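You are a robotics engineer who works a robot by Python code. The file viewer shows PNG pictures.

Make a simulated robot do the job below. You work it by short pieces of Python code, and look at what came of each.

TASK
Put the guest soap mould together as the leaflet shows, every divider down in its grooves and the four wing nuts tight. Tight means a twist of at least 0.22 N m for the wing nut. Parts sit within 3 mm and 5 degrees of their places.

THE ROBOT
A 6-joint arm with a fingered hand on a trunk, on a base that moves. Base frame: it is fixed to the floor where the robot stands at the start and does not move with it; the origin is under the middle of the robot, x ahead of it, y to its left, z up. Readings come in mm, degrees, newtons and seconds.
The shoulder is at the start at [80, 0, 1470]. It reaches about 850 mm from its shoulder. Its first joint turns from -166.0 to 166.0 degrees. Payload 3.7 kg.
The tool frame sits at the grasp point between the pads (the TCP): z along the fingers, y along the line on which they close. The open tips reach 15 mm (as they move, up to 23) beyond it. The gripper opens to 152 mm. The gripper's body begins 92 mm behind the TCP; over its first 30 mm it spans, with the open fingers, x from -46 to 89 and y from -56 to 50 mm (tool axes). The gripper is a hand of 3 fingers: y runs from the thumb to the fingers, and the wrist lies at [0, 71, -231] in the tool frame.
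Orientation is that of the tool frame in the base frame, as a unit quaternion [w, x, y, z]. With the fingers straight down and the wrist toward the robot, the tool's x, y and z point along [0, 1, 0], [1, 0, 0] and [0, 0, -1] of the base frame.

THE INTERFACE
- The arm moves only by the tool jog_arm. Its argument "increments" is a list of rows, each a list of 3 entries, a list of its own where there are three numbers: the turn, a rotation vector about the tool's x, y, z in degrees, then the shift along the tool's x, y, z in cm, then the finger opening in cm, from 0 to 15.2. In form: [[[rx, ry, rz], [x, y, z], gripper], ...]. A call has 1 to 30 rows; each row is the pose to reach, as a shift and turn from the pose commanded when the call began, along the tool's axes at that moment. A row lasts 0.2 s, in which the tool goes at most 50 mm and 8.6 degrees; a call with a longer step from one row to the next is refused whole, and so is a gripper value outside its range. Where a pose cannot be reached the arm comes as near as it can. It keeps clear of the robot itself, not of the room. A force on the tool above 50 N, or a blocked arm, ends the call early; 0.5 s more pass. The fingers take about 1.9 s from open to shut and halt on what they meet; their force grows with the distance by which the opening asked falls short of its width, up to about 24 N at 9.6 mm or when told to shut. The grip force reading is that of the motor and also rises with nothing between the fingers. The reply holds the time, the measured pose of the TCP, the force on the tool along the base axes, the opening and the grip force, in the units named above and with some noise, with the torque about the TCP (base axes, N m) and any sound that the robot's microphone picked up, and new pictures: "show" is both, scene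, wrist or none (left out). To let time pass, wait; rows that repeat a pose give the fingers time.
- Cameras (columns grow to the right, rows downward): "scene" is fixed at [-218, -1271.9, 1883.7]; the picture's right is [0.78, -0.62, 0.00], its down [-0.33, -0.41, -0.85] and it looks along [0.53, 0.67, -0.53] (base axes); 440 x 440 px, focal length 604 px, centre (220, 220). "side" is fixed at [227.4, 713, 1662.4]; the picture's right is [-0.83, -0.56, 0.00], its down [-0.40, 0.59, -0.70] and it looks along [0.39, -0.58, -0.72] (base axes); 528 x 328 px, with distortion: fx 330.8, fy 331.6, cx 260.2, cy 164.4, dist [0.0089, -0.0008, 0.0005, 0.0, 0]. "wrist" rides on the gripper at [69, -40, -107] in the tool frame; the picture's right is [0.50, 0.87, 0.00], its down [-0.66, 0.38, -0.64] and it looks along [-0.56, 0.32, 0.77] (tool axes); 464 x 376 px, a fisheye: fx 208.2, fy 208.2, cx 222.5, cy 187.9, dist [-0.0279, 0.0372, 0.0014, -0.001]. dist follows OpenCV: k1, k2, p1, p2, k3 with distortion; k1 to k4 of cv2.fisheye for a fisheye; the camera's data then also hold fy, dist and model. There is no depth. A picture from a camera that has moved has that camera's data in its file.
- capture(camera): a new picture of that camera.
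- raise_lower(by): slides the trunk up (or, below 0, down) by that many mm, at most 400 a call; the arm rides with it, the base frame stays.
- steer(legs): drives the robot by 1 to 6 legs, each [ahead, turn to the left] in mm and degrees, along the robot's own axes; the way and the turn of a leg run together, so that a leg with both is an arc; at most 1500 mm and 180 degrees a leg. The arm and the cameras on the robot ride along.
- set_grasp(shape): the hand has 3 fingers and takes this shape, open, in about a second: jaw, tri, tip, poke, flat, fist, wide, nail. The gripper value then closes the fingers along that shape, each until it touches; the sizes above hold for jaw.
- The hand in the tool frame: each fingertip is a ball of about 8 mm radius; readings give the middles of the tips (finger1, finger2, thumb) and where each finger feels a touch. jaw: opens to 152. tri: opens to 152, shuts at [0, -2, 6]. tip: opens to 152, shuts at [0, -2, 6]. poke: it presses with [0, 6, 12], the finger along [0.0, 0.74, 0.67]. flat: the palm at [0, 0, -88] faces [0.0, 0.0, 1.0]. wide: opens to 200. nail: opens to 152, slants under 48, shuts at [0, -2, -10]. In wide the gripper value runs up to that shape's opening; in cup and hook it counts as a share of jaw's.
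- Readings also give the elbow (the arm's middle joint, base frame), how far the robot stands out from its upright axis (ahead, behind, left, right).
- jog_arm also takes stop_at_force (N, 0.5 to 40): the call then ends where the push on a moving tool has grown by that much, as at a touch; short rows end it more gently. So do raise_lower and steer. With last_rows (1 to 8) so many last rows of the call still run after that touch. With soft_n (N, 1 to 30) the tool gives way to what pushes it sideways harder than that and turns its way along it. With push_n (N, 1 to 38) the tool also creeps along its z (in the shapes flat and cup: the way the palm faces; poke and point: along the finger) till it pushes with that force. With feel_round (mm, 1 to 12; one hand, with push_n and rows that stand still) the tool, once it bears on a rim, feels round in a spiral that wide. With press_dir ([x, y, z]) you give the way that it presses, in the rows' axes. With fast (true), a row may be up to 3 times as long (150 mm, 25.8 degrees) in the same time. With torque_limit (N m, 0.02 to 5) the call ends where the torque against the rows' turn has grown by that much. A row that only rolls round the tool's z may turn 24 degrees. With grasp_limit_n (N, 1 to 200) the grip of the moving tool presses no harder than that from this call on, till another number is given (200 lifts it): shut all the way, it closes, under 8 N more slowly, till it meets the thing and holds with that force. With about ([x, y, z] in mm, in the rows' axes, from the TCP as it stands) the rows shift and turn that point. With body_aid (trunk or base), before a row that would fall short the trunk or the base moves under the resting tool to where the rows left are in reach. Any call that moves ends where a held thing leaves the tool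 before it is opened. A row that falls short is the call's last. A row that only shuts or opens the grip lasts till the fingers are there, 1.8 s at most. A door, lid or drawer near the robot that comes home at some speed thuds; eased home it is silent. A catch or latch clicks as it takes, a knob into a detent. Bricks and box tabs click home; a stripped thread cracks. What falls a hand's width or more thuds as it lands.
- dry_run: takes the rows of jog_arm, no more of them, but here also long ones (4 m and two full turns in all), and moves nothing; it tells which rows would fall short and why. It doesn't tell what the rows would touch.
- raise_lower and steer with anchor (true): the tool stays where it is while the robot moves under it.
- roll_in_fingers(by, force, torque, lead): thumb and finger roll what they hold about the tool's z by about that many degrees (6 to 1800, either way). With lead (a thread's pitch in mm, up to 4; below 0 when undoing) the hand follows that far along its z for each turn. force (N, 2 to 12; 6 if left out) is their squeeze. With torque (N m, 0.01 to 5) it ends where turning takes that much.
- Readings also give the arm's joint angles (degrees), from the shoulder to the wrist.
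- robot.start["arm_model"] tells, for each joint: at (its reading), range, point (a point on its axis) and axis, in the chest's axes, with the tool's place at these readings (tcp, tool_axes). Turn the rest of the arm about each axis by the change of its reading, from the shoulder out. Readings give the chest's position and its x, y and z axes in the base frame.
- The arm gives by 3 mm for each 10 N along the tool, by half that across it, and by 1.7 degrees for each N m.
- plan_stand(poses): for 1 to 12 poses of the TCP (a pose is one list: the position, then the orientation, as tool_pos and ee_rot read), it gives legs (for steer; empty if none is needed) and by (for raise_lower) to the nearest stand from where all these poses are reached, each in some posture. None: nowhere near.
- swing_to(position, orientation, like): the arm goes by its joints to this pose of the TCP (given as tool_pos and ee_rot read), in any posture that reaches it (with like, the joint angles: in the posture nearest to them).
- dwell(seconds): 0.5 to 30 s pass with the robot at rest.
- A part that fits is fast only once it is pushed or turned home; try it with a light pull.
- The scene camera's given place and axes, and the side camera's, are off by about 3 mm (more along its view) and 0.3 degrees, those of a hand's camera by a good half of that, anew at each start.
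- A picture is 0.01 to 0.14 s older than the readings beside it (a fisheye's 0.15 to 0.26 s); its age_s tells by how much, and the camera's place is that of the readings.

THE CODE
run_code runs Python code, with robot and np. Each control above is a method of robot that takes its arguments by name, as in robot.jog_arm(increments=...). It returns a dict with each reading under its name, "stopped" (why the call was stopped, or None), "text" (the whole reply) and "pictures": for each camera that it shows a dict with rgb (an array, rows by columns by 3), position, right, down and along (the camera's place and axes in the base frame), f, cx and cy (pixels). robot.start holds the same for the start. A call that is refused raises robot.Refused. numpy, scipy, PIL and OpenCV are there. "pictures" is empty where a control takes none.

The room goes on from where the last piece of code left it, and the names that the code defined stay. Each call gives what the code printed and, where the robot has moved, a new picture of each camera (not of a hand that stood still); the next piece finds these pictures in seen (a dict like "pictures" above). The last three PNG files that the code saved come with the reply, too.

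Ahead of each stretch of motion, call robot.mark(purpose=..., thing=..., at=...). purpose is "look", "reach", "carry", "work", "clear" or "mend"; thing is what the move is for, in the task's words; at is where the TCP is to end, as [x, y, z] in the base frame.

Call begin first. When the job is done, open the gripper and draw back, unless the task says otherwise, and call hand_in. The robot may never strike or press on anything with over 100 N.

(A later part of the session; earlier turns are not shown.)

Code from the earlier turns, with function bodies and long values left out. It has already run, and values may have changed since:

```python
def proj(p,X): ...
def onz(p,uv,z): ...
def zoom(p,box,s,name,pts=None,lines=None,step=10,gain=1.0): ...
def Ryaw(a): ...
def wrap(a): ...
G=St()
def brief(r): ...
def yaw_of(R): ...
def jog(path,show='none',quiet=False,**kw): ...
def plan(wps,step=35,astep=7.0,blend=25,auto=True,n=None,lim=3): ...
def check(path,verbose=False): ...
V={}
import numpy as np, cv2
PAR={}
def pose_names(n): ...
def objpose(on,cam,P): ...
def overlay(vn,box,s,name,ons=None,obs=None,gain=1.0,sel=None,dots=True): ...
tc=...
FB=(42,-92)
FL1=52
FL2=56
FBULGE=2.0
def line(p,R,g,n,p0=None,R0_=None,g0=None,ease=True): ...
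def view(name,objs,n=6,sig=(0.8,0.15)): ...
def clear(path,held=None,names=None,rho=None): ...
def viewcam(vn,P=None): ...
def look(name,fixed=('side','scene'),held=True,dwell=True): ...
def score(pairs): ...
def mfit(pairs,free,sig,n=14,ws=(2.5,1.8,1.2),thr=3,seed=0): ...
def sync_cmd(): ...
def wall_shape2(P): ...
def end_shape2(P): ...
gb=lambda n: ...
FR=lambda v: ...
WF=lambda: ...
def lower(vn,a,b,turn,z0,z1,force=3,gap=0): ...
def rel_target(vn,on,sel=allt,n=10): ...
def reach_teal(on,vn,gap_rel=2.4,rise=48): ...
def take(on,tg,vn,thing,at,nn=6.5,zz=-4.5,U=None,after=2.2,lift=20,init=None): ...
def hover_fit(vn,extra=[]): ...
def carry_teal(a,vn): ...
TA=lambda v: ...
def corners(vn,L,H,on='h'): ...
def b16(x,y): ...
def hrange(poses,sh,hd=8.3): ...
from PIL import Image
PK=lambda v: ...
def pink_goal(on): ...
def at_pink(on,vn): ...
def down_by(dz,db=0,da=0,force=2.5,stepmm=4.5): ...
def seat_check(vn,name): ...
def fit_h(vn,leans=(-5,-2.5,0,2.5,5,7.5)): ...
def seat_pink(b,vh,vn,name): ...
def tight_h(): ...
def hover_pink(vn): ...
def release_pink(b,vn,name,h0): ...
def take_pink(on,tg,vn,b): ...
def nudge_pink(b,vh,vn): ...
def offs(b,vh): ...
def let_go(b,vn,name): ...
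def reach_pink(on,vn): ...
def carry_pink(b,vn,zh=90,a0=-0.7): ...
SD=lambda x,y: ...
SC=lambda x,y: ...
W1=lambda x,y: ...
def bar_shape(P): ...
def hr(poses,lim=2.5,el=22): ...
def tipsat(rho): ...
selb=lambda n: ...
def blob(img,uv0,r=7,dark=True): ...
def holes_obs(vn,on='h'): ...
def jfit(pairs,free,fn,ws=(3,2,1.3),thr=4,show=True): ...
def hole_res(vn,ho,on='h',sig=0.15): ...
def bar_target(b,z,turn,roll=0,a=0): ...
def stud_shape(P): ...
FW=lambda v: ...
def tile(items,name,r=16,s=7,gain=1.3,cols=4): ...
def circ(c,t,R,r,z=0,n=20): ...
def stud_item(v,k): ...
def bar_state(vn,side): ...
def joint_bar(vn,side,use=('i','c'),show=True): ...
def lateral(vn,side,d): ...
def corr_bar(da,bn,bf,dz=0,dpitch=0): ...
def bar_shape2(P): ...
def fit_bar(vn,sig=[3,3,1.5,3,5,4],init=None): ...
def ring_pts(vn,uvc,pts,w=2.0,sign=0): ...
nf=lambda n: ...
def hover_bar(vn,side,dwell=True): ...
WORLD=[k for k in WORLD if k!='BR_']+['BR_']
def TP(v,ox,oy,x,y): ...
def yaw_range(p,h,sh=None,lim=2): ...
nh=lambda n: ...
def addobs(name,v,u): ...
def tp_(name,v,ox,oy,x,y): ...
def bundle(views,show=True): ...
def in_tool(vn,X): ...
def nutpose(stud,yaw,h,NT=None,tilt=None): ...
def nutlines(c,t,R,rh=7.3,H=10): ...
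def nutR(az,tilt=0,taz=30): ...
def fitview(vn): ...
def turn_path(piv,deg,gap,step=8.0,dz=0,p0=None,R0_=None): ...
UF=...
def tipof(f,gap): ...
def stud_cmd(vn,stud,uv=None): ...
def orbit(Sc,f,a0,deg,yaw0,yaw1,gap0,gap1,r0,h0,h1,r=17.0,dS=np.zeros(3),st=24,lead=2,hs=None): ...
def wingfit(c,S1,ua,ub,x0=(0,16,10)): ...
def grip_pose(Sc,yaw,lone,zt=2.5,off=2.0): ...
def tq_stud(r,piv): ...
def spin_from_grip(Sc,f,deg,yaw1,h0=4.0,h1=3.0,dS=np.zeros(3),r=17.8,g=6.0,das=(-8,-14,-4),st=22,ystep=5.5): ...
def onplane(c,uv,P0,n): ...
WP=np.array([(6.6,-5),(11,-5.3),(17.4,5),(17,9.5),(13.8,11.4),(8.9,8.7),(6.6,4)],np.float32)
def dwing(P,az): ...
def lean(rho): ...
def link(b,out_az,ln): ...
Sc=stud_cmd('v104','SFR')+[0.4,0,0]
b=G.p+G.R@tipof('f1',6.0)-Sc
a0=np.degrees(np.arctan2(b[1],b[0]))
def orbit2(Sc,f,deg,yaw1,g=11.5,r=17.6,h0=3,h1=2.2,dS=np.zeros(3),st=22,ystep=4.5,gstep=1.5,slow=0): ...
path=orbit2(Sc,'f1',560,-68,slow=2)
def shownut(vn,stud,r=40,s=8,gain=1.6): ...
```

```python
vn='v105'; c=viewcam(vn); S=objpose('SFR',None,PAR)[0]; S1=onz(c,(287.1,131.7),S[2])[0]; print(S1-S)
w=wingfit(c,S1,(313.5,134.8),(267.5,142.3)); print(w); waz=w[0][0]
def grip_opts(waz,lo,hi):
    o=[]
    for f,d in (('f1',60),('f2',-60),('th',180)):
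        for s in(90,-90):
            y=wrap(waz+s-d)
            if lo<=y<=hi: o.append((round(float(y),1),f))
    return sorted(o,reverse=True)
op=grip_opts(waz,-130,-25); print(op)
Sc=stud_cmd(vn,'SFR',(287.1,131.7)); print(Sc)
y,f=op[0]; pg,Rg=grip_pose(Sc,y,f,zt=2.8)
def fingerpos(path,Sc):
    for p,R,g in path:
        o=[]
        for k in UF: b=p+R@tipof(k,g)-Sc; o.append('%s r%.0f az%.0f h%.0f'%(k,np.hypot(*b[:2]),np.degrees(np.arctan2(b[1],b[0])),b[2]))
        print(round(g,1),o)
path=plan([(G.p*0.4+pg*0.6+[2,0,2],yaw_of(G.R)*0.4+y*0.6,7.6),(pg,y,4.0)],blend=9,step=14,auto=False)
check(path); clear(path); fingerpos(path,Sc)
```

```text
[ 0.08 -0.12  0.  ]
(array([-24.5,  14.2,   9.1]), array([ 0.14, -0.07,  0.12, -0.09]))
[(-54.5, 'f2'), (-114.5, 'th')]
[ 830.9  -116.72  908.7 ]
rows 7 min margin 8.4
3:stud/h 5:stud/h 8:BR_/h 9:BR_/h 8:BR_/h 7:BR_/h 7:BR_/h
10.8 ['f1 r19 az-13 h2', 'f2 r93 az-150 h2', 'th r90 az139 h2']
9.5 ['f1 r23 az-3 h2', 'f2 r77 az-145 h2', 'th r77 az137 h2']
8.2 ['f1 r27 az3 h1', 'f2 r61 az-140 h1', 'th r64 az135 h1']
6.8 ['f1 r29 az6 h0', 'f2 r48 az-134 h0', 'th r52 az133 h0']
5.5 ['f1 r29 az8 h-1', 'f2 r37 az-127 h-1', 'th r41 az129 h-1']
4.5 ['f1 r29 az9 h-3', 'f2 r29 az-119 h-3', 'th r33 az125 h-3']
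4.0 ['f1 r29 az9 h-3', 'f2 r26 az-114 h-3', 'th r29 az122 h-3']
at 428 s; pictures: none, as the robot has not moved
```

```python
Sc=np.array([832.8,-115.3,908.0]); pg,Rg=grip_pose(Sc,y,f,zt=2.8)
path=plan([(G.p+[13,-6,0],-67,11.0),(G.p*0.35+pg*0.65+[2,-2,1],-59,7.4),(pg,y,4.0)],blend=9,step=14,auto=False)
check(path); fingerpos(path,Sc)
robot.mark(purpose='reach',thing='first wing nut',at=[float(x) for x in pg])
r=jog(path)
look('v106',held=False); brief(G.last); shownut('v106','SFR')
```

```text
rows 7 min margin 8.7
11.3 ['f1 r22 az-26 h3', 'f2 r99 az-148 h3', 'th r90 az140 h3']
10.1 ['f1 r28 az-18 h3', 'f2 r84 az-142 h3', 'th r76 az139 h3']
8.6 ['f1 r29 az-7 h1', 'f2 r67 az-138 h1', 'th r64 az137 h1']
7.1 ['f1 r29 az1 h-0', 'f2 r52 az-133 h-0', 'th r52 az135 h-0']
5.6 ['f1 r29 az6 h-2', 'f2 r39 az-126 h-2', 'th r41 az131 h-2']
4.5 ['f1 r29 az8 h-3', 'f2 r30 az-119 h-3', 'th r33 az126 h-3']
4.0 ['f1 r29 az9 h-3', 'f2 r26 az-114 h-3', 'th r29 az122 h-3']
t 429.7 stop None pos [832.0, -112.6, 909.4] yaw -54.25 zax [-0.  0. -1.] F [0.7, -0.3, -1.3] T [-0.01, 0.01, -0.03] gap 49.6 gf 0.0
    fingertips: [[38.7, 23.9, 5.5], [-24.1, 13.6, 6.2], [-0.4, -28.5, 6.0]] | joint angles: [3.9, 42.3, 0.0, 41.5, 35.6, -102.9, 64.0] | joints allow a turn about the tool's z of: [100.0, -20.0] | chest position: [287.4, -254.6, 1433.0]
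    cmd-meas [ 1.63 -0.88  1.4 ] [-0.04 -0.25 -0.25]
t 430.3 stop None pos [832.5, -112.4, 909.5] yaw -54.36 zax [-0.  0. -1.] F [1.0, -0.2, -0.2] T [0.04, 0.0, 0.04] gap 40.2 gf 0.1
    mean force: [-0.25, -0.09, -0.05] | fingertips: [[26.4, 14.7, 4.5], [-19.7, 11.0, 4.3], [-0.5, -22.8, 4.7]] | joint angles: [3.9, 42.3, 0.0, 41.5, 35.5, -102.8, 64.1] | chest position: [287.7, -254.4, 1433.0]
scores [4481, 4480, 4480, 4480, 4478, 4474]
n 1022 median |r| 0.39 
stud in tool [-2.14  1.54  2.28] [222.54 176.54]
at 430 s; pictures: scene, wrist, side, a.png
```

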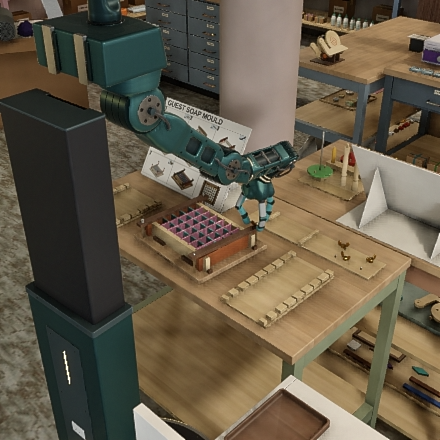

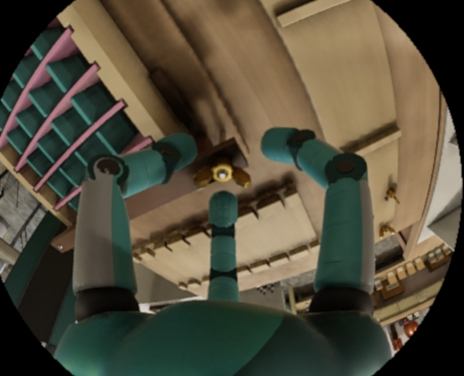

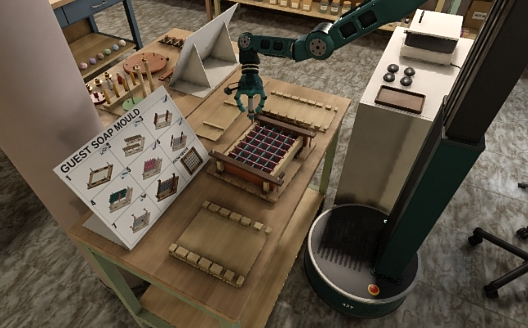

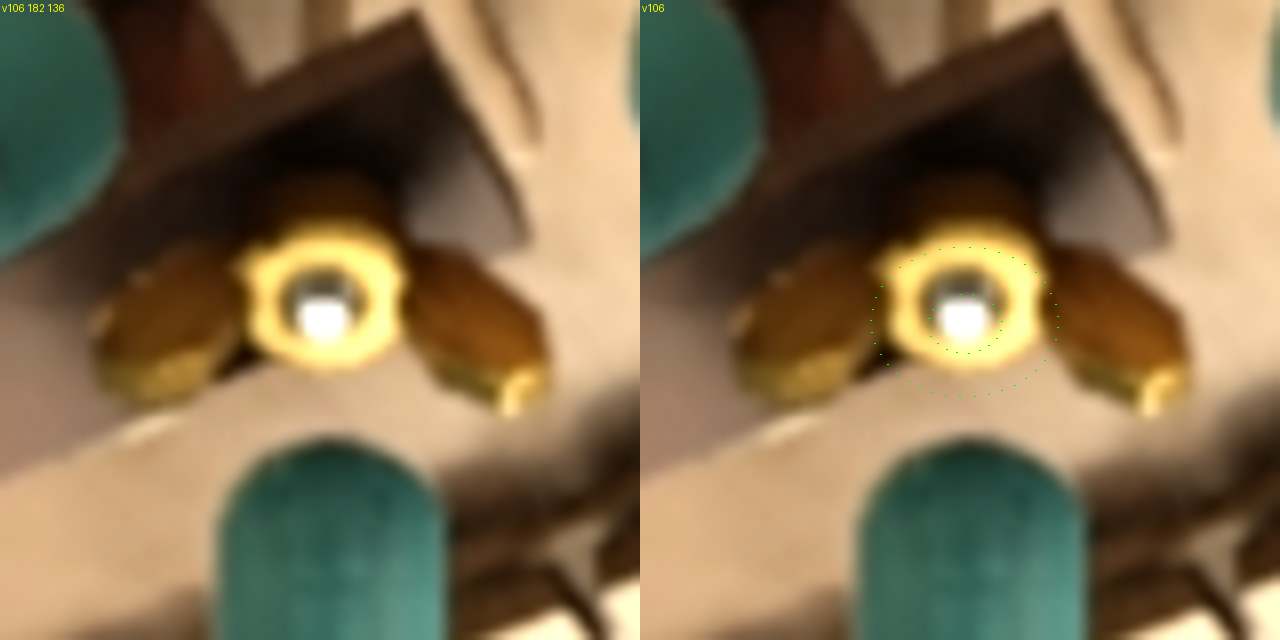

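```python
piv=np.array([-2.0,1.4,3.5])
p0=G.p.copy()
path=[(p0,G.R.copy(),0.0)]*4+turn_path(piv,-96,0.0,step=5)
check(path)
robot.mark(purpose='work',thing='first wing nut',at=[float(x) for x in path[-1][0]])
r=jog(path,torque_limit=0.26)
print(tq_stud(r,piv))
look('v107',held=False); brief(G.last); print(tq_stud(G.last,piv))
shownut('v107','SFR')
```

```text
rows 24 min margin 11.3
t 436.2 stop None pos [836.2, -118.6, 913.0] yaw -150.00 zax [-0.    0.01 -1.  ] F [3.2, -3.4, 5.6] T [0.06, 0.07, 0.12] gap 9.2 gf 23.6
    fingertips: [[6.5, 3.8, 4.9], [-12.1, 7.6, 3.4], [-0.4, -3.9, 2.1]] | touch: [[3.3, 6.2, 12.1], [-9.7, 6.9, 11.3], [-4.1, -4.7, 10.7]] | joint angles: [-0.3, 20.8, 0.0, 80.7, 13.2, -63.7, 160.0] | joints allow a turn about the tool's z of: [10.0, -110.0] | chest position: [288.3, -256.3, 1431.5]
    cmd-meas [-1.18  1.77 -2.2 ] [-0.27 -0.24 -0.5 ]
0.11578361056275913
t 436.8 stop None pos [836.2, -118.5, 913.0] yaw -150.10 zax [-0.  0. -1.] F [1.9, -3.3, 5.5] T [0.05, 0.07, 0.1] gap 9.2 gf 23.5
    mean force: [2.22, -3.47, 5.18] | fingertips: [[6.5, 3.8, 4.9], [-12.1, 7.6, 3.4], [-0.4, -3.9, 2.1]] | touch: [[3.0, 6.4, 10.6], [-10.7, 7.3, 11.1], [-4.2, -3.9, 10.6]] | joint angles: [-0.3, 20.7, 0.0, 80.7, 13.1, -63.7, 160.1] | chest position: [288.4, -256.2, 1431.6]
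0.094646614223731
scores [2175, 2173, 2173, 2172, 2172, 2172]
n 627 median |r| 0.41 
stud in tool [-4.23  3.29  3.8 ] [223.26 178.41]
at 437 s; pictures: scene, wrist, side, a.png
```

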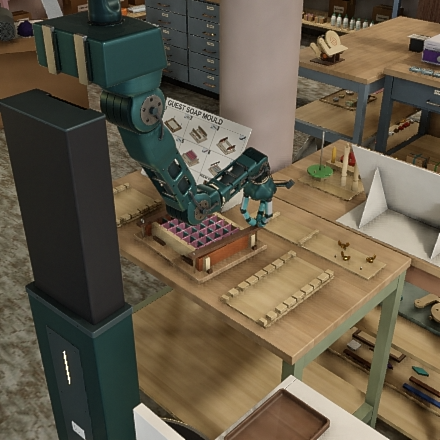

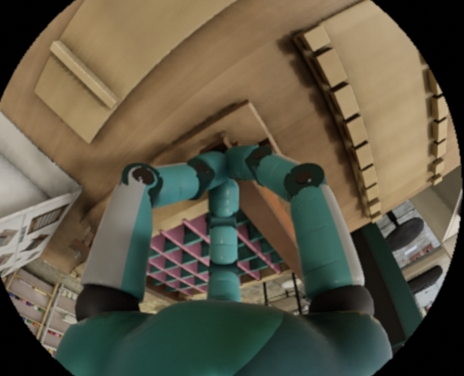

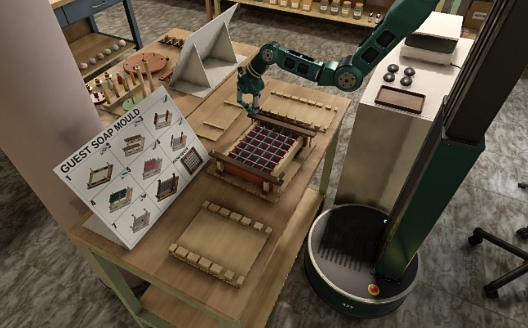

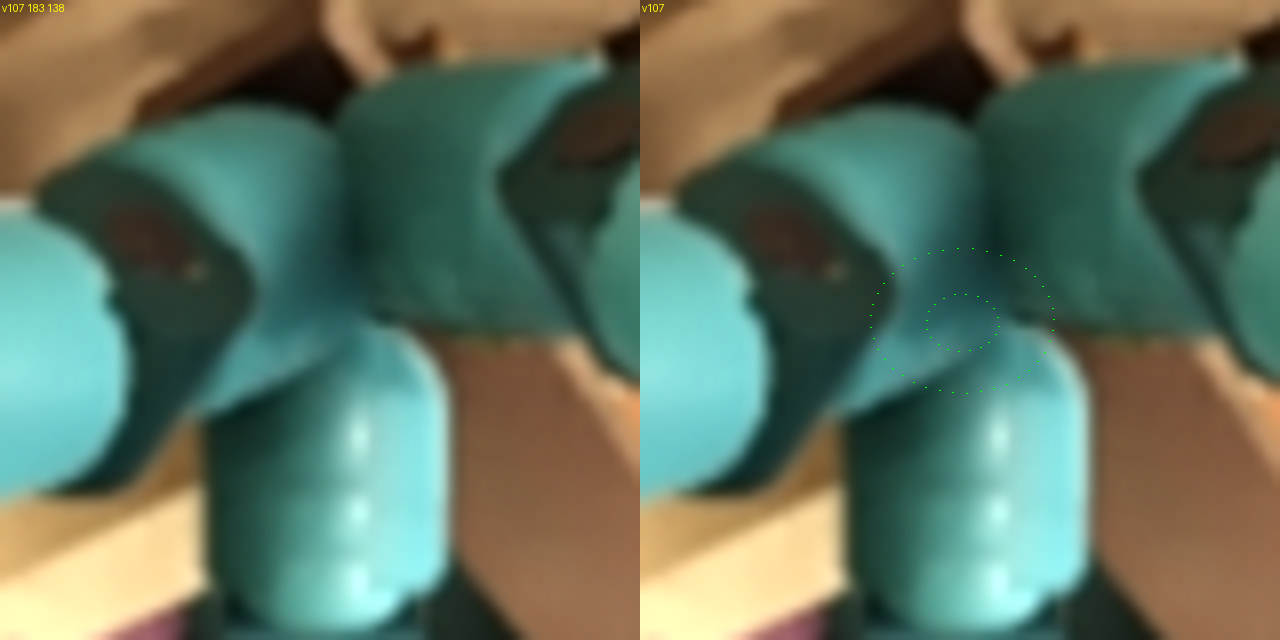

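```python
view('v107b',WORLD,n=12)
zoom(V['v107b'],(150,100,310,240),6,'/tmp/a.png',gain=1.7)
ims=[]
for vn in ('v103','v106','v107'):
    a=V[vn+'c']['rgb'][190:290,180:290]; ims.append(np.array(Image.fromarray(a).resize((440,400),Image.BICUBIC)))
ims2=[]
for vn in ('v103','v106','v107'):
    a=V[vn+'i']['rgb'][80:180,220:330]; ims2.append(np.array(Image.fromarray(a).resize((440,400),Image.BICUBIC)))
Image.fromarray(np.vstack([np.hstack(ims),np.hstack(ims2)])).save('/tmp/b.png')
print(G.log[-2]['text'])
print([round(PAR[k],2) for k in pose_names('Vv107')],[round(PAR[k],2) for k in pose_names('Vv103')])
```

```text
time_s: 436.2
tool_pos: [836.2, -118.6, 913.0]
ee_rot: [-0.001, 0.866, -0.5, -0.003]
wrist_force: [3.2, -3.4, 5.6]
ft_torque: [0.06, 0.07, 0.12]
finger_gap: 9.2
grip_force: 23.6
shape: jaw
fingertips: [[6.5, 3.8, 4.9], [-12.1, 7.6, 3.4], [-0.4, -3.9, 2.1]]
touch: [[3.3, 6.2, 12.1], [-9.7, 6.9, 11.3], [-4.1, -4.7, 10.7]]
joint angles: [-0.3, 20.8, 0.0, 80.7, 13.2, -63.7, 160.0]
elbow: [516.7, -206.5, 1124.9]
joints allow a turn about the tool's z of: [10.0, -110.0]
trunk travel left (down, up): [-793.0, 47.0]
robot x, y, heading: [288.9, -251.7, 11.6]
stands out: [649.0, 268.0, 304.0, 304.0]
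chest position: [288.3, -256.3, 1431.5]
chest axes: [[0.9802, 0.1979, 0.0005], [-0.1979, 0.9802, 0.0007], [-0.0003, -0.0008, 1.0]]
[np.float64(-0.87), np.float64(1.03), np.float64(-1.28), np.float64(-0.07), np.float64(0.21), np.float64(0.2)] [np.float64(-0.35), np.float64(2.04), np.float64(-1.36), np.float64(-0.14), np.float64(0.07), np.float64(0.1)]
at 437 s; pictures: a.png, b.png
```

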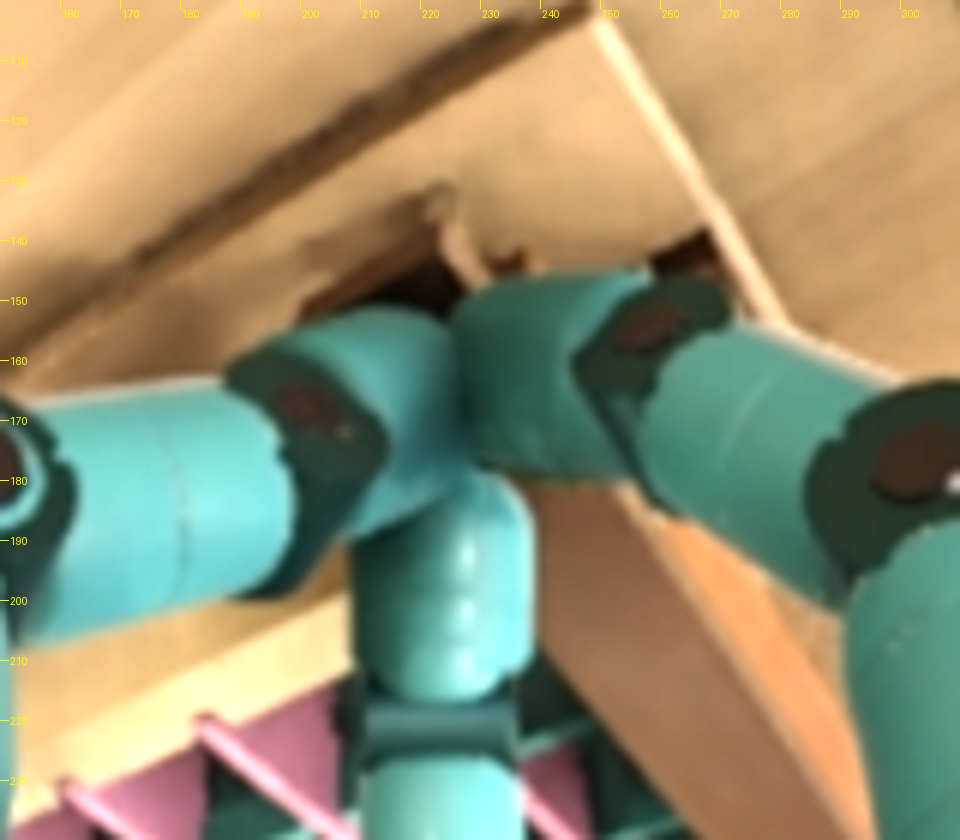

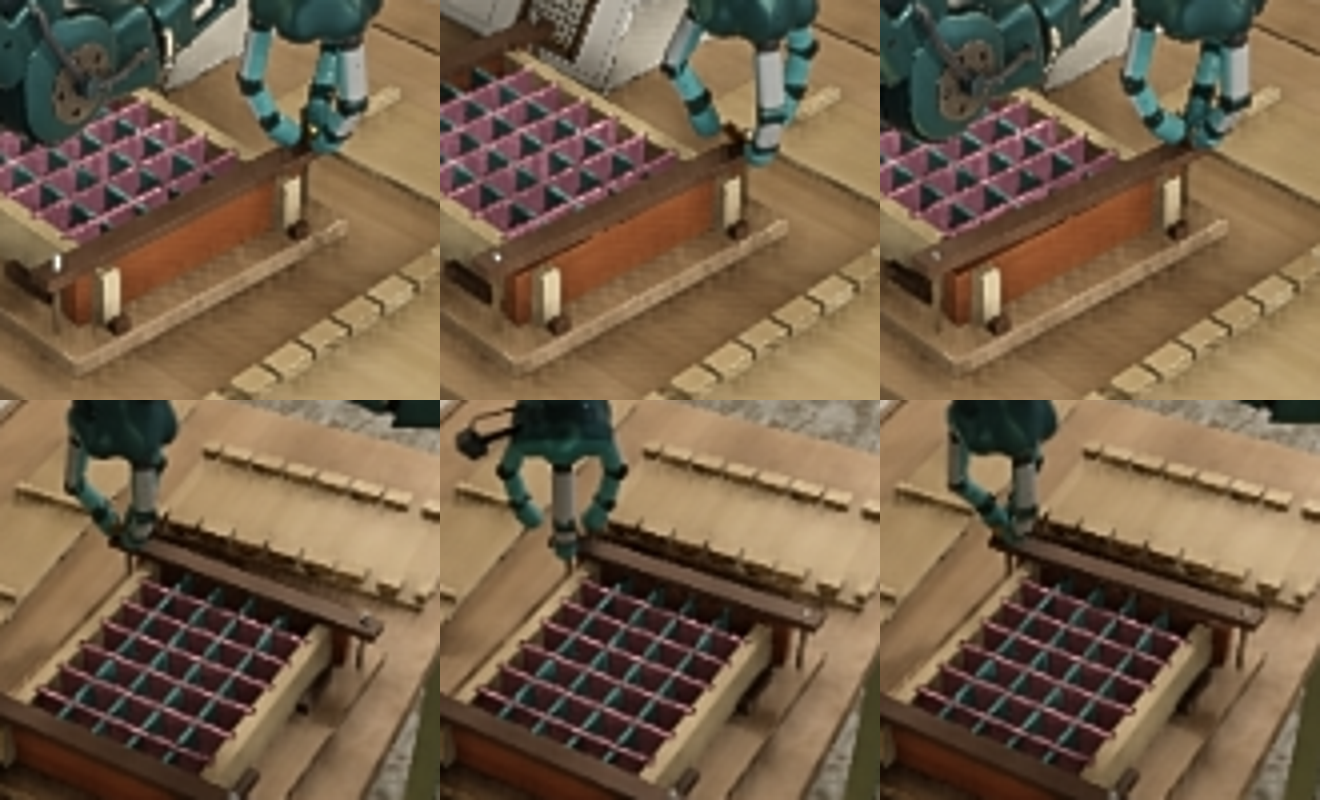

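```python
St=np.array([-4.2,3.3,3.8+3.5])
L=[]
for az in range(0,360,30):
    d=np.array([np.cos(np.radians(az)),np.sin(np.radians(az)),0])
    print(az,proj(tc,St+d*15+[0,0,-11])[0].round(),proj(tc,St+d*17.4+[0,0,-5])[0].round(),proj(tc,St+d*11+[0,0,5])[0].round())
for vn in ('v106','v107'):
    overlay(vn,(20,60,330,330),3,'/tmp/%s.png'%vn,ons=['BR_','eR','wF','SFR','SNR'])
```

```text
0 [236. 169.] [237. 161.] [231. 160.]
30 [244. 177.] [247. 170.] [237. 165.]
60 [246. 186.] [249. 180.] [239. 172.]
90 [243. 195.] [245. 190.] [236. 178.]
120 [234. 201.] [235. 197.] [231. 182.]
150 [223. 203.] [223. 199.] [223. 184.]
180 [212. 201.] [211. 197.] [216. 182.]
210 [204. 195.] [201. 190.] [210. 178.]
240 [200. 186.] [197. 180.] [208. 172.]
270 [202. 177.] [200. 170.] [209. 165.]
300 [211. 169.] [209. 161.] [215. 160.]
330 [223. 167.] [223. 158.] [223. 158.]
at 437 s; pictures: v106.png, v107.png
```

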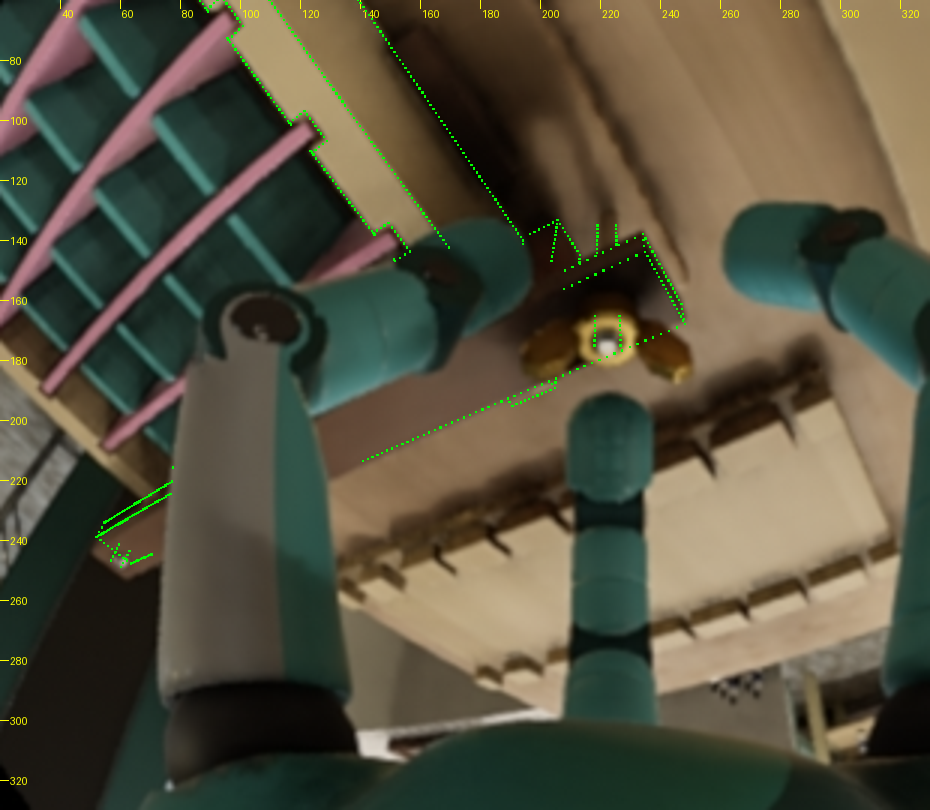

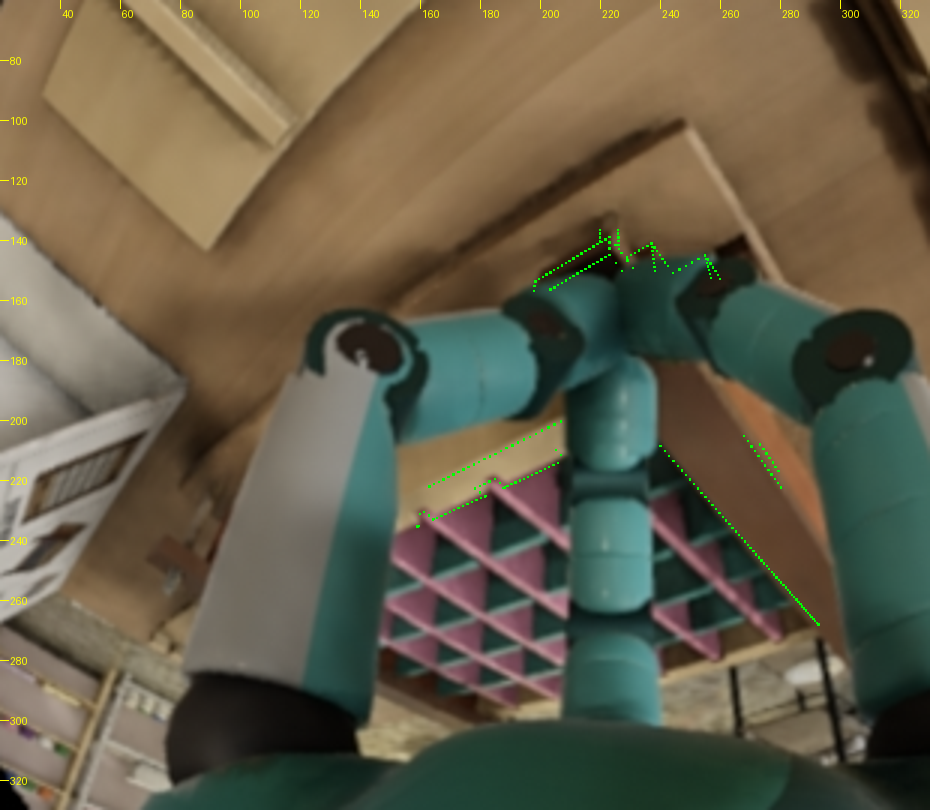

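```python
robot.mark(purpose='mend',thing='first wing nut',at=[float(x) for x in G.p])
r=jog([(G.p.copy(),G.R.copy(),4.4)])
look('v108',held=False); brief(G.last); shownut('v108','SFR')
ims=[];ims2=[]
for vn in ('v103','v104','v105','v108'):
    a=V[vn+'c']['rgb'][235:285,180:230]; ims.append(np.array(Image.fromarray(a).resize((350,350),Image.BICUBIC)))
    a=V[vn+'i']['rgb'][115:155,285:325]; ims2.append(np.array(Image.fromarray(a).resize((350,350),Image.BICUBIC)))
Image.fromarray(np.vstack([np.hstack(ims),np.hstack(ims2)])).save('/tmp/b.png')
```

```text
t 438.6 stop None pos [836.2, -118.6, 913.1] yaw -150.00 zax [-0.01  0.   -1.  ] F [1.0, 0.4, 0.1] T [0.01, 0.0, -0.06] gap 44.6 gf 0.1
    mean force: [0.36, -0.42, 0.27] | fingertips: [[28.4, 15.8, 6.1], [-27.4, 15.2, 7.2], [-0.2, -29.8, 5.5]] | joint angles: [-0.1, 20.8, 0.0, 80.7, 13.5, -63.9, 159.8] | joints allow a turn about the tool's z of: [10.0, -110.0] | chest position: [288.8, -252.4, 1433.1]
    cmd-meas [-1.18  1.77 -2.3 ] [-0.17 -0.3  -0.5 ]
t 439.2 stop None pos [836.2, -118.6, 913.1] yaw -150.00 zax [-0.01  0.   -1.  ] F [-1.2, 0.1, 0.6] T [-0.02, 0.02, 0.0] gap 44.3 gf 0.2
    mean force: [0.11, -0.35, 0.18] | fingertips: [[27.1, 15.7, 6.2], [-25.8, 15.1, 5.5], [-0.2, -29.8, 5.5]] | joint angles: [-0.1, 20.8, 0.0, 80.7, 13.4, -63.9, 159.8] | chest position: [288.8, -252.3, 1433.1]
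scores [2696, 2694, 2690, 2690, 2685, 2605]
n 803 median |r| 0.42 
stud in tool [-3.23  2.91  3.16] [223.53 177.72]
at 439 s; pictures: scene, wrist, side, a.png, b.png
```

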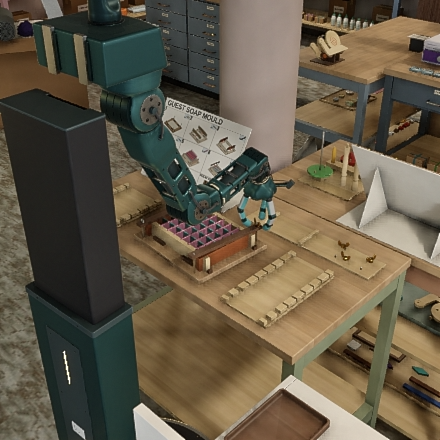

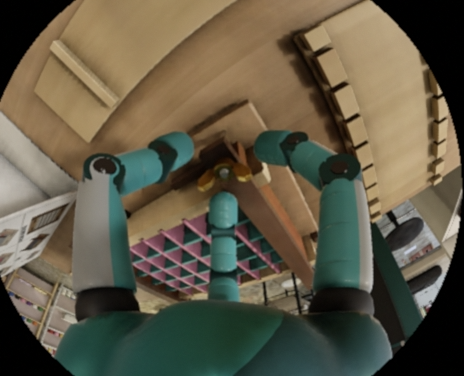

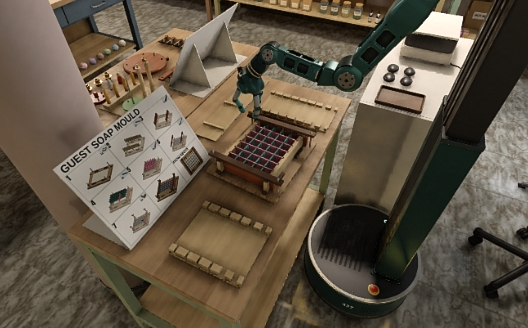

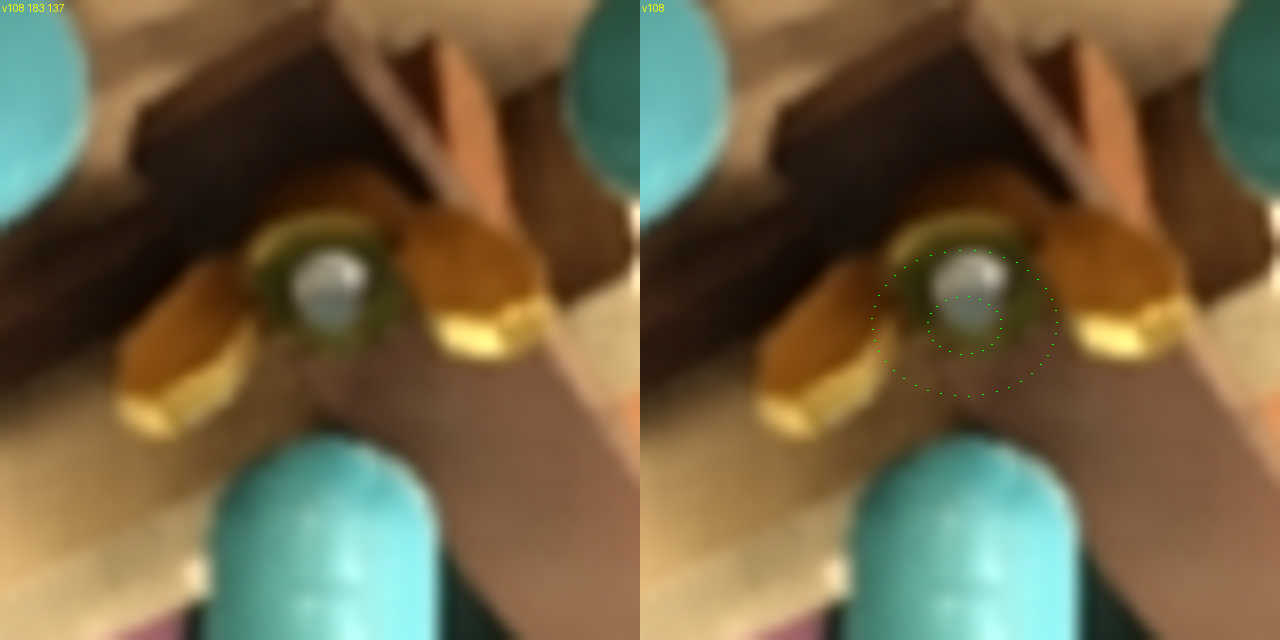

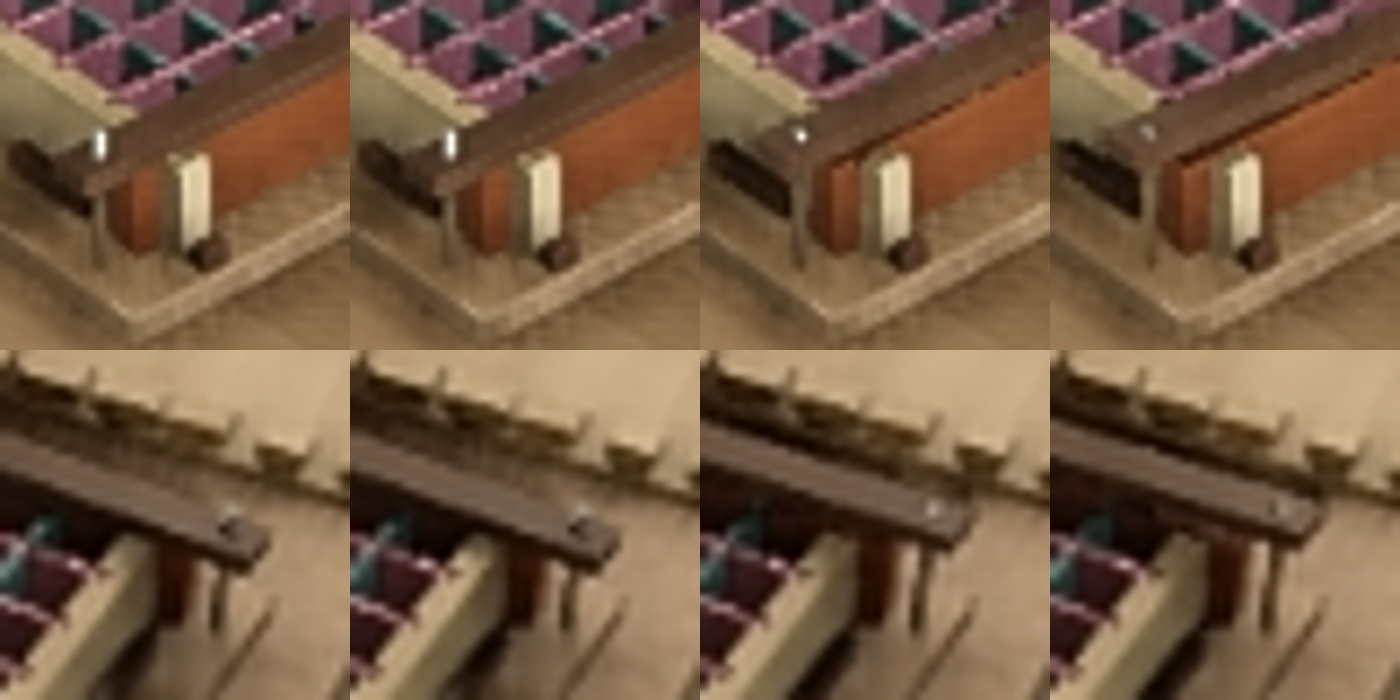

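```python
vn='v108'; c=viewcam(vn); S=objpose('SFR',None,PAR)[0]
for dz in (0,-1,-2):
    S1=onz(c,(224.2,175.6),S[2]+dz)[0]; print(dz,(S1-S).round(1),in_tool(vn,S1).round(1),wingfit(c,S1,(245.5,179.5),(202.5,190)))
S1=onz(c,(224.2,175.6),S[2]-1.5)[0]; Sc=G.p+G.R@in_tool(vn,S1); print(Sc)
waz=wingfit(c,S1,(245.5,179.5),(202.5,190))[0][0]; op=grip_opts(waz,-160,-25); print(op)
y,f=op[-1]; pg,Rg=grip_pose(Sc,y,f,zt=4.0)
path=line(pg,Rg,2.7,3,ease=False); fingerpos(path,Sc); check(path)
```

```text
0 [ 1.3 -1.3  0. ] [-1.5  2.4  3.1] (array([257.5,  13.9,   9.4]), array([ 0.7 ,  0.05,  0.73, -0.07]))
-1 [ 0.6 -0.9 -1. ] [-2.1  2.8  4.1] (array([257.5,  14.1,   9.5]), array([ 0.7 ,  0.05,  0.73, -0.07]))
-2 [-0.  -0.5 -2. ] [-2.8  3.2  5.2] (array([257.5,  14.2,   9.6]), array([ 0.7 ,  0.05,  0.73, -0.07]))
[ 831.21 -116.16  906.15]
[(-72.5, 'f1'), (-132.5, 'f2')]
3.8 ['f1 r28 az-78 h-2', 'f2 r24 az154 h-2', 'th r30 az31 h-2']
3.3 ['f1 r25 az-73 h-2', 'f2 r22 az161 h-2', 'th r26 az37 h-2']
2.7 ['f1 r23 az-68 h-2', 'f2 r20 az167 h-2', 'th r23 az43 h-2']
rows 3 min margin 19.0
at 439 s; pictures: none, as the robot has not moved
```

```python
robot.mark(purpose='mend',thing='first wing nut',at=[float(x) for x in pg+[0,0,-3]])
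path=line(pg,Rg,2.7,3,ease=False)+line(pg+[0,0,-8],Rg,2.7,7,p0=pg,R0_=Rg,g0=2.7,ease=False)
r=jog(path,stop_at_force=3)
look('v109',held=False); brief(G.last); shownut('v109','SFR')
```

```text
t 441.1 stop stopped in row 7: the force on the tool changed by as much as was asked; the commanded pose now lies on the row's line, as far along as the tool got pos [835.1, -116.9, 909.2] yaw -132.45 zax [ 0. -0. -1.] F [2.5, 0.0, 3.5] T [0.01, 0.05, -0.01] gap 25.9 gf 0.0
    fingertips: [[20.3, 12.1, 6.7], [-17.6, 9.9, 6.5], [-0.7, -21.4, 7.1]] | touch: [-, [-14.4, 13.7, 15.3], -] | joint angles: [2.1, 22.0, 0.0, 78.0, 25.2, -68.7, 139.2] | joints allow a turn about the tool's z of: [20.0, -100.0] | chest position: [288.7, -252.4, 1433.1] | stopped in row 7: the force on the tool changed by as much as was asked; the commanded pose now lies on the row's line, as far along as the tool got
    cmd-meas [0. 0. 0.] [0. 0. 0.]
t 441.6 stop None pos [835.3, -116.9, 909.3] yaw -132.45 zax [ 0. -0. -1.] F [1.6, -0.4, 3.9] T [0.0, 0.03, 0.04] gap 25.9 gf 0.1
    mean force: [1.33, -0.54, 3.36] | fingertips: [[18.4, 10.7, 6.8], [-19.5, 10.9, 5.9], [-0.7, -21.4, 7.1]] | touch: [-, [-15.1, 14.9, 14.7], -] | joint angles: [2.0, 22.1, 0.0, 77.9, 25.2, -68.7, 139.2] | chest position: [288.6, -252.7, 1433.2]
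scores [2268, 2265, 2245, 2244, 2242, 2241]
n 631 median |r| 0.44 
stud in tool [-1.   -1.8  -1.14] [218.82 176.44]
at 442 s; pictures: scene, wrist, side, a.png
```

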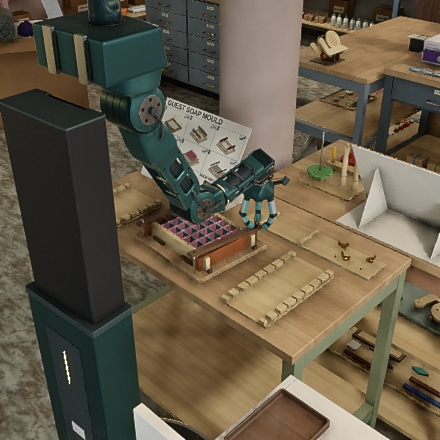

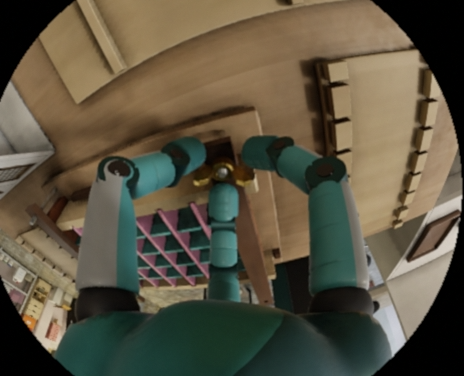

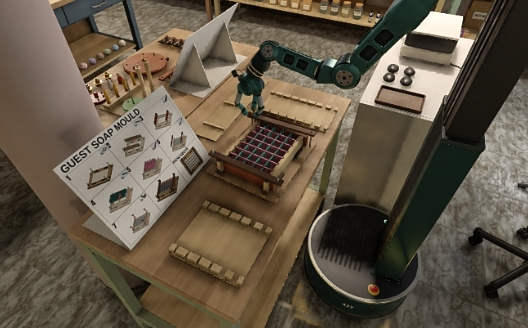

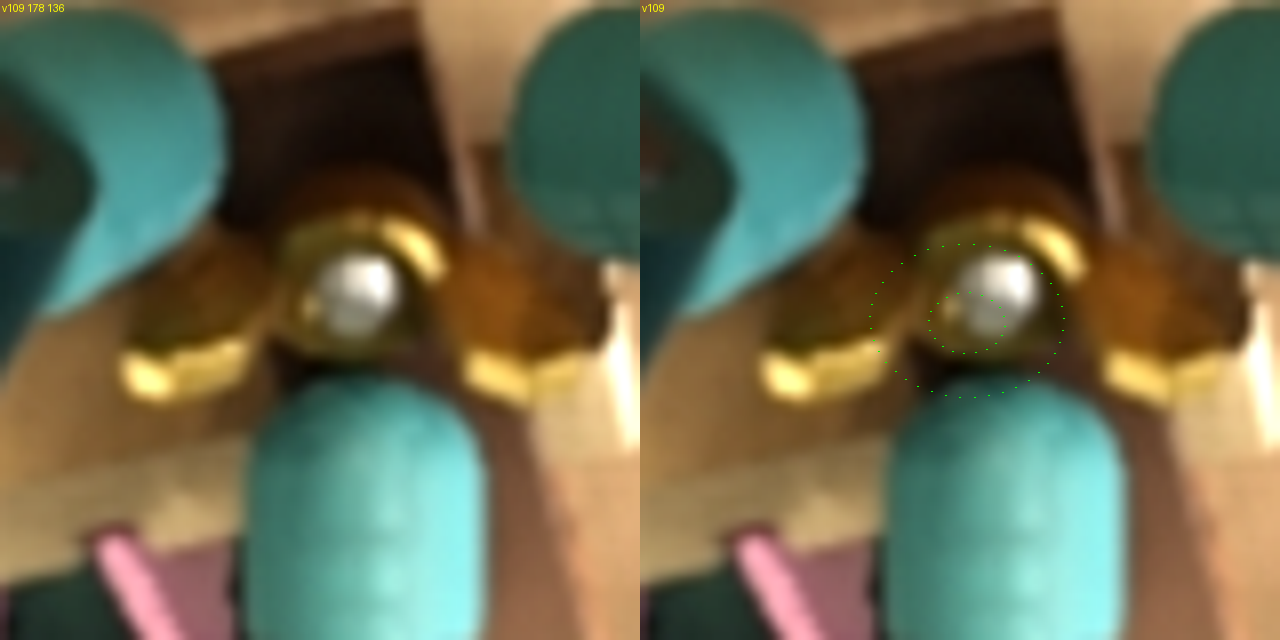

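```python
print(onz(tc,(222,175),1.5))
p=G.p+G.R@np.array([0.7,-0.8,0.5])
r=jog([(p,G.R.copy(),0.5)]*5)
view('v110',WORLD)
tile([('v109',(222,174),'v109',[]),('v110',(222,174),'v110',[])],'/tmp/a.png',r=36,s=9,gain=1.8,cols=2)
```

```text
[[-0.36  0.15  1.5 ]]
t 442.9 stop None pos [832.0, -117.3, 909.7] yaw -132.45 zax [-0. -0. -1.] F [0.7, -0.9, 3.7] T [-0.03, 0.08, 0.02] gap 11.8 gf 15.9
    mean force: [-0.42, -0.23, 4.23] | fingertips: [[10.1, 5.5, 5.0], [-12.8, 7.2, 6.1], [0.2, -12.0, 4.6]] | touch: [[4.8, 4.8, 4.2], [-8.8, 5.2, 7.1], [-0.8, -7.5, 5.1]] | joint angles: [2.0, 22.1, 0.0, 77.8, 25.3, -68.7, 139.1] | joints allow a turn about the tool's z of: [20.0, -90.0] | chest position: [288.3, -252.5, 1433.1]
    cmd-meas [ 4.16  0.52 -1.  ] [ 0.07 -0.15 -0.  ]
at 443 s; pictures: scene, wrist, side, a.png
```

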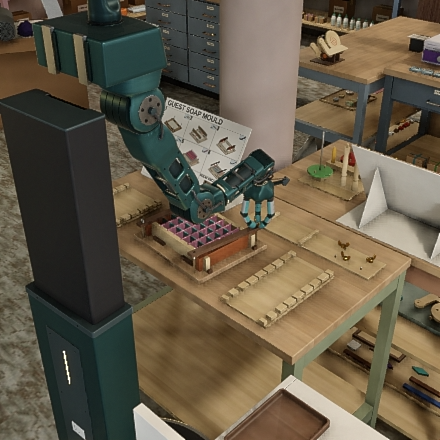

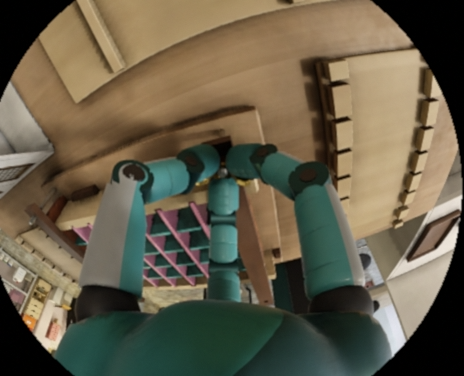

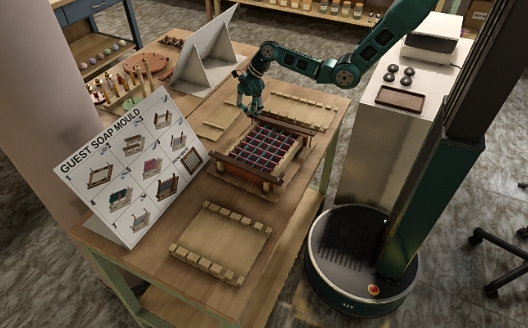

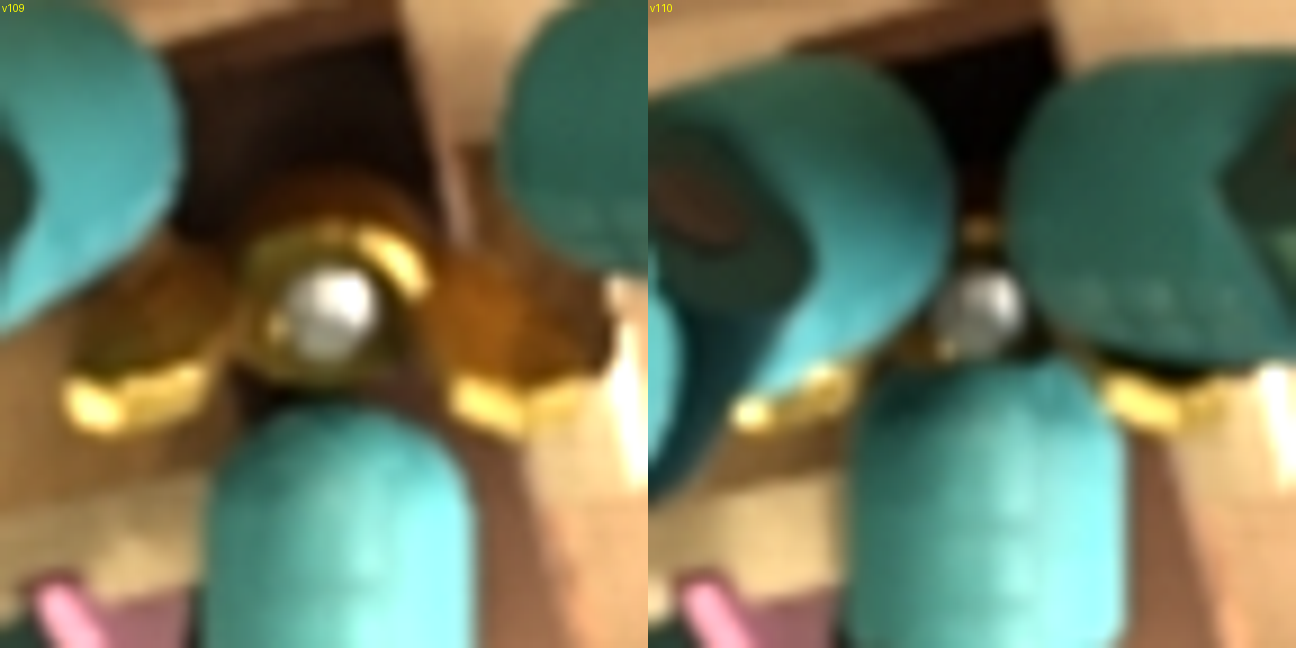

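```python
piv=np.array([-0.6,0.3,4])
path=turn_path(piv,99,0.5,step=8)
check(path)
r=jog(path,push_n=2.5)
look('v111',held=False); brief(G.last)
def barends(vns,name='/tmp/b.png'):
    ims=[];ims2=[]
    for vn in vns:
        a=V[vn+'c']['rgb'][235:285,180:230]; ims.append(np.array(Image.fromarray(a).resize((350,350),Image.BICUBIC)))
        a=V[vn+'i']['rgb'][115:155,285:325]; ims2.append(np.array(Image.fromarray(a).resize((350,350),Image.BICUBIC)))
    Image.fromarray(np.vstack([np.hstack(ims),np.hstack(ims2)])).save(name)
barends(['v103','v108','v111']); shownut('v111','SFR')
```

```text
rows 14 min margin -99.0
t 446.2 stop None pos [833.1, -114.6, 908.8] yaw -33.18 zax [-0.    0.01 -1.  ] F [0.7, 4.2, 3.1] T [-0.01, 0.03, -0.05] gap 11.9 gf 17.2
    fingertips: [[8.4, 5.5, 5.1], [-11.8, 7.4, 4.5], [0.2, -12.0, 4.6]] | touch: [[4.0, 3.0, 5.6], [-9.3, 2.7, 5.8], [-2.8, -9.0, 5.9]] | joint angles: [2.4, 54.6, 0.0, 15.0, 26.4, -100.5, 39.7] | joints allow a turn about the tool's z of: [0.0, 0.0] | chest position: [288.6, -253.3, 1433.5]
    cmd-meas [0. 0. 0.] [0. 0. 0.]
t 446.7 stop None pos [833.1, -114.6, 908.9] yaw -33.13 zax [-0.    0.01 -1.  ] F [0.9, 4.1, 2.6] T [0.01, 0.01, -0.03] gap 11.8 gf 16.9
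    mean force: [1.07, 2.77, 3.09] | fingertips: [[8.4, 5.5, 5.1], [-11.8, 7.4, 4.5], [0.2, -12.0, 4.6]] | touch: [[4.3, 3.1, 5.4], [-8.6, 3.1, 4.7], [-2.5, -8.2, 6.0]] | joint angles: [2.4, 55.6, 0.0, 12.9, 26.3, -99.6, 39.2] | chest position: [288.4, -253.7, 1432.7]
scores [4507, 4506, 4506, 4506, 4504, 4245]
n 1011 median |r| 0.30 
stud in tool [-1.4  -0.15  0.74] [220.82 176.14]
at 447 s; pictures: scene, wrist, side, b.png, a.png
```

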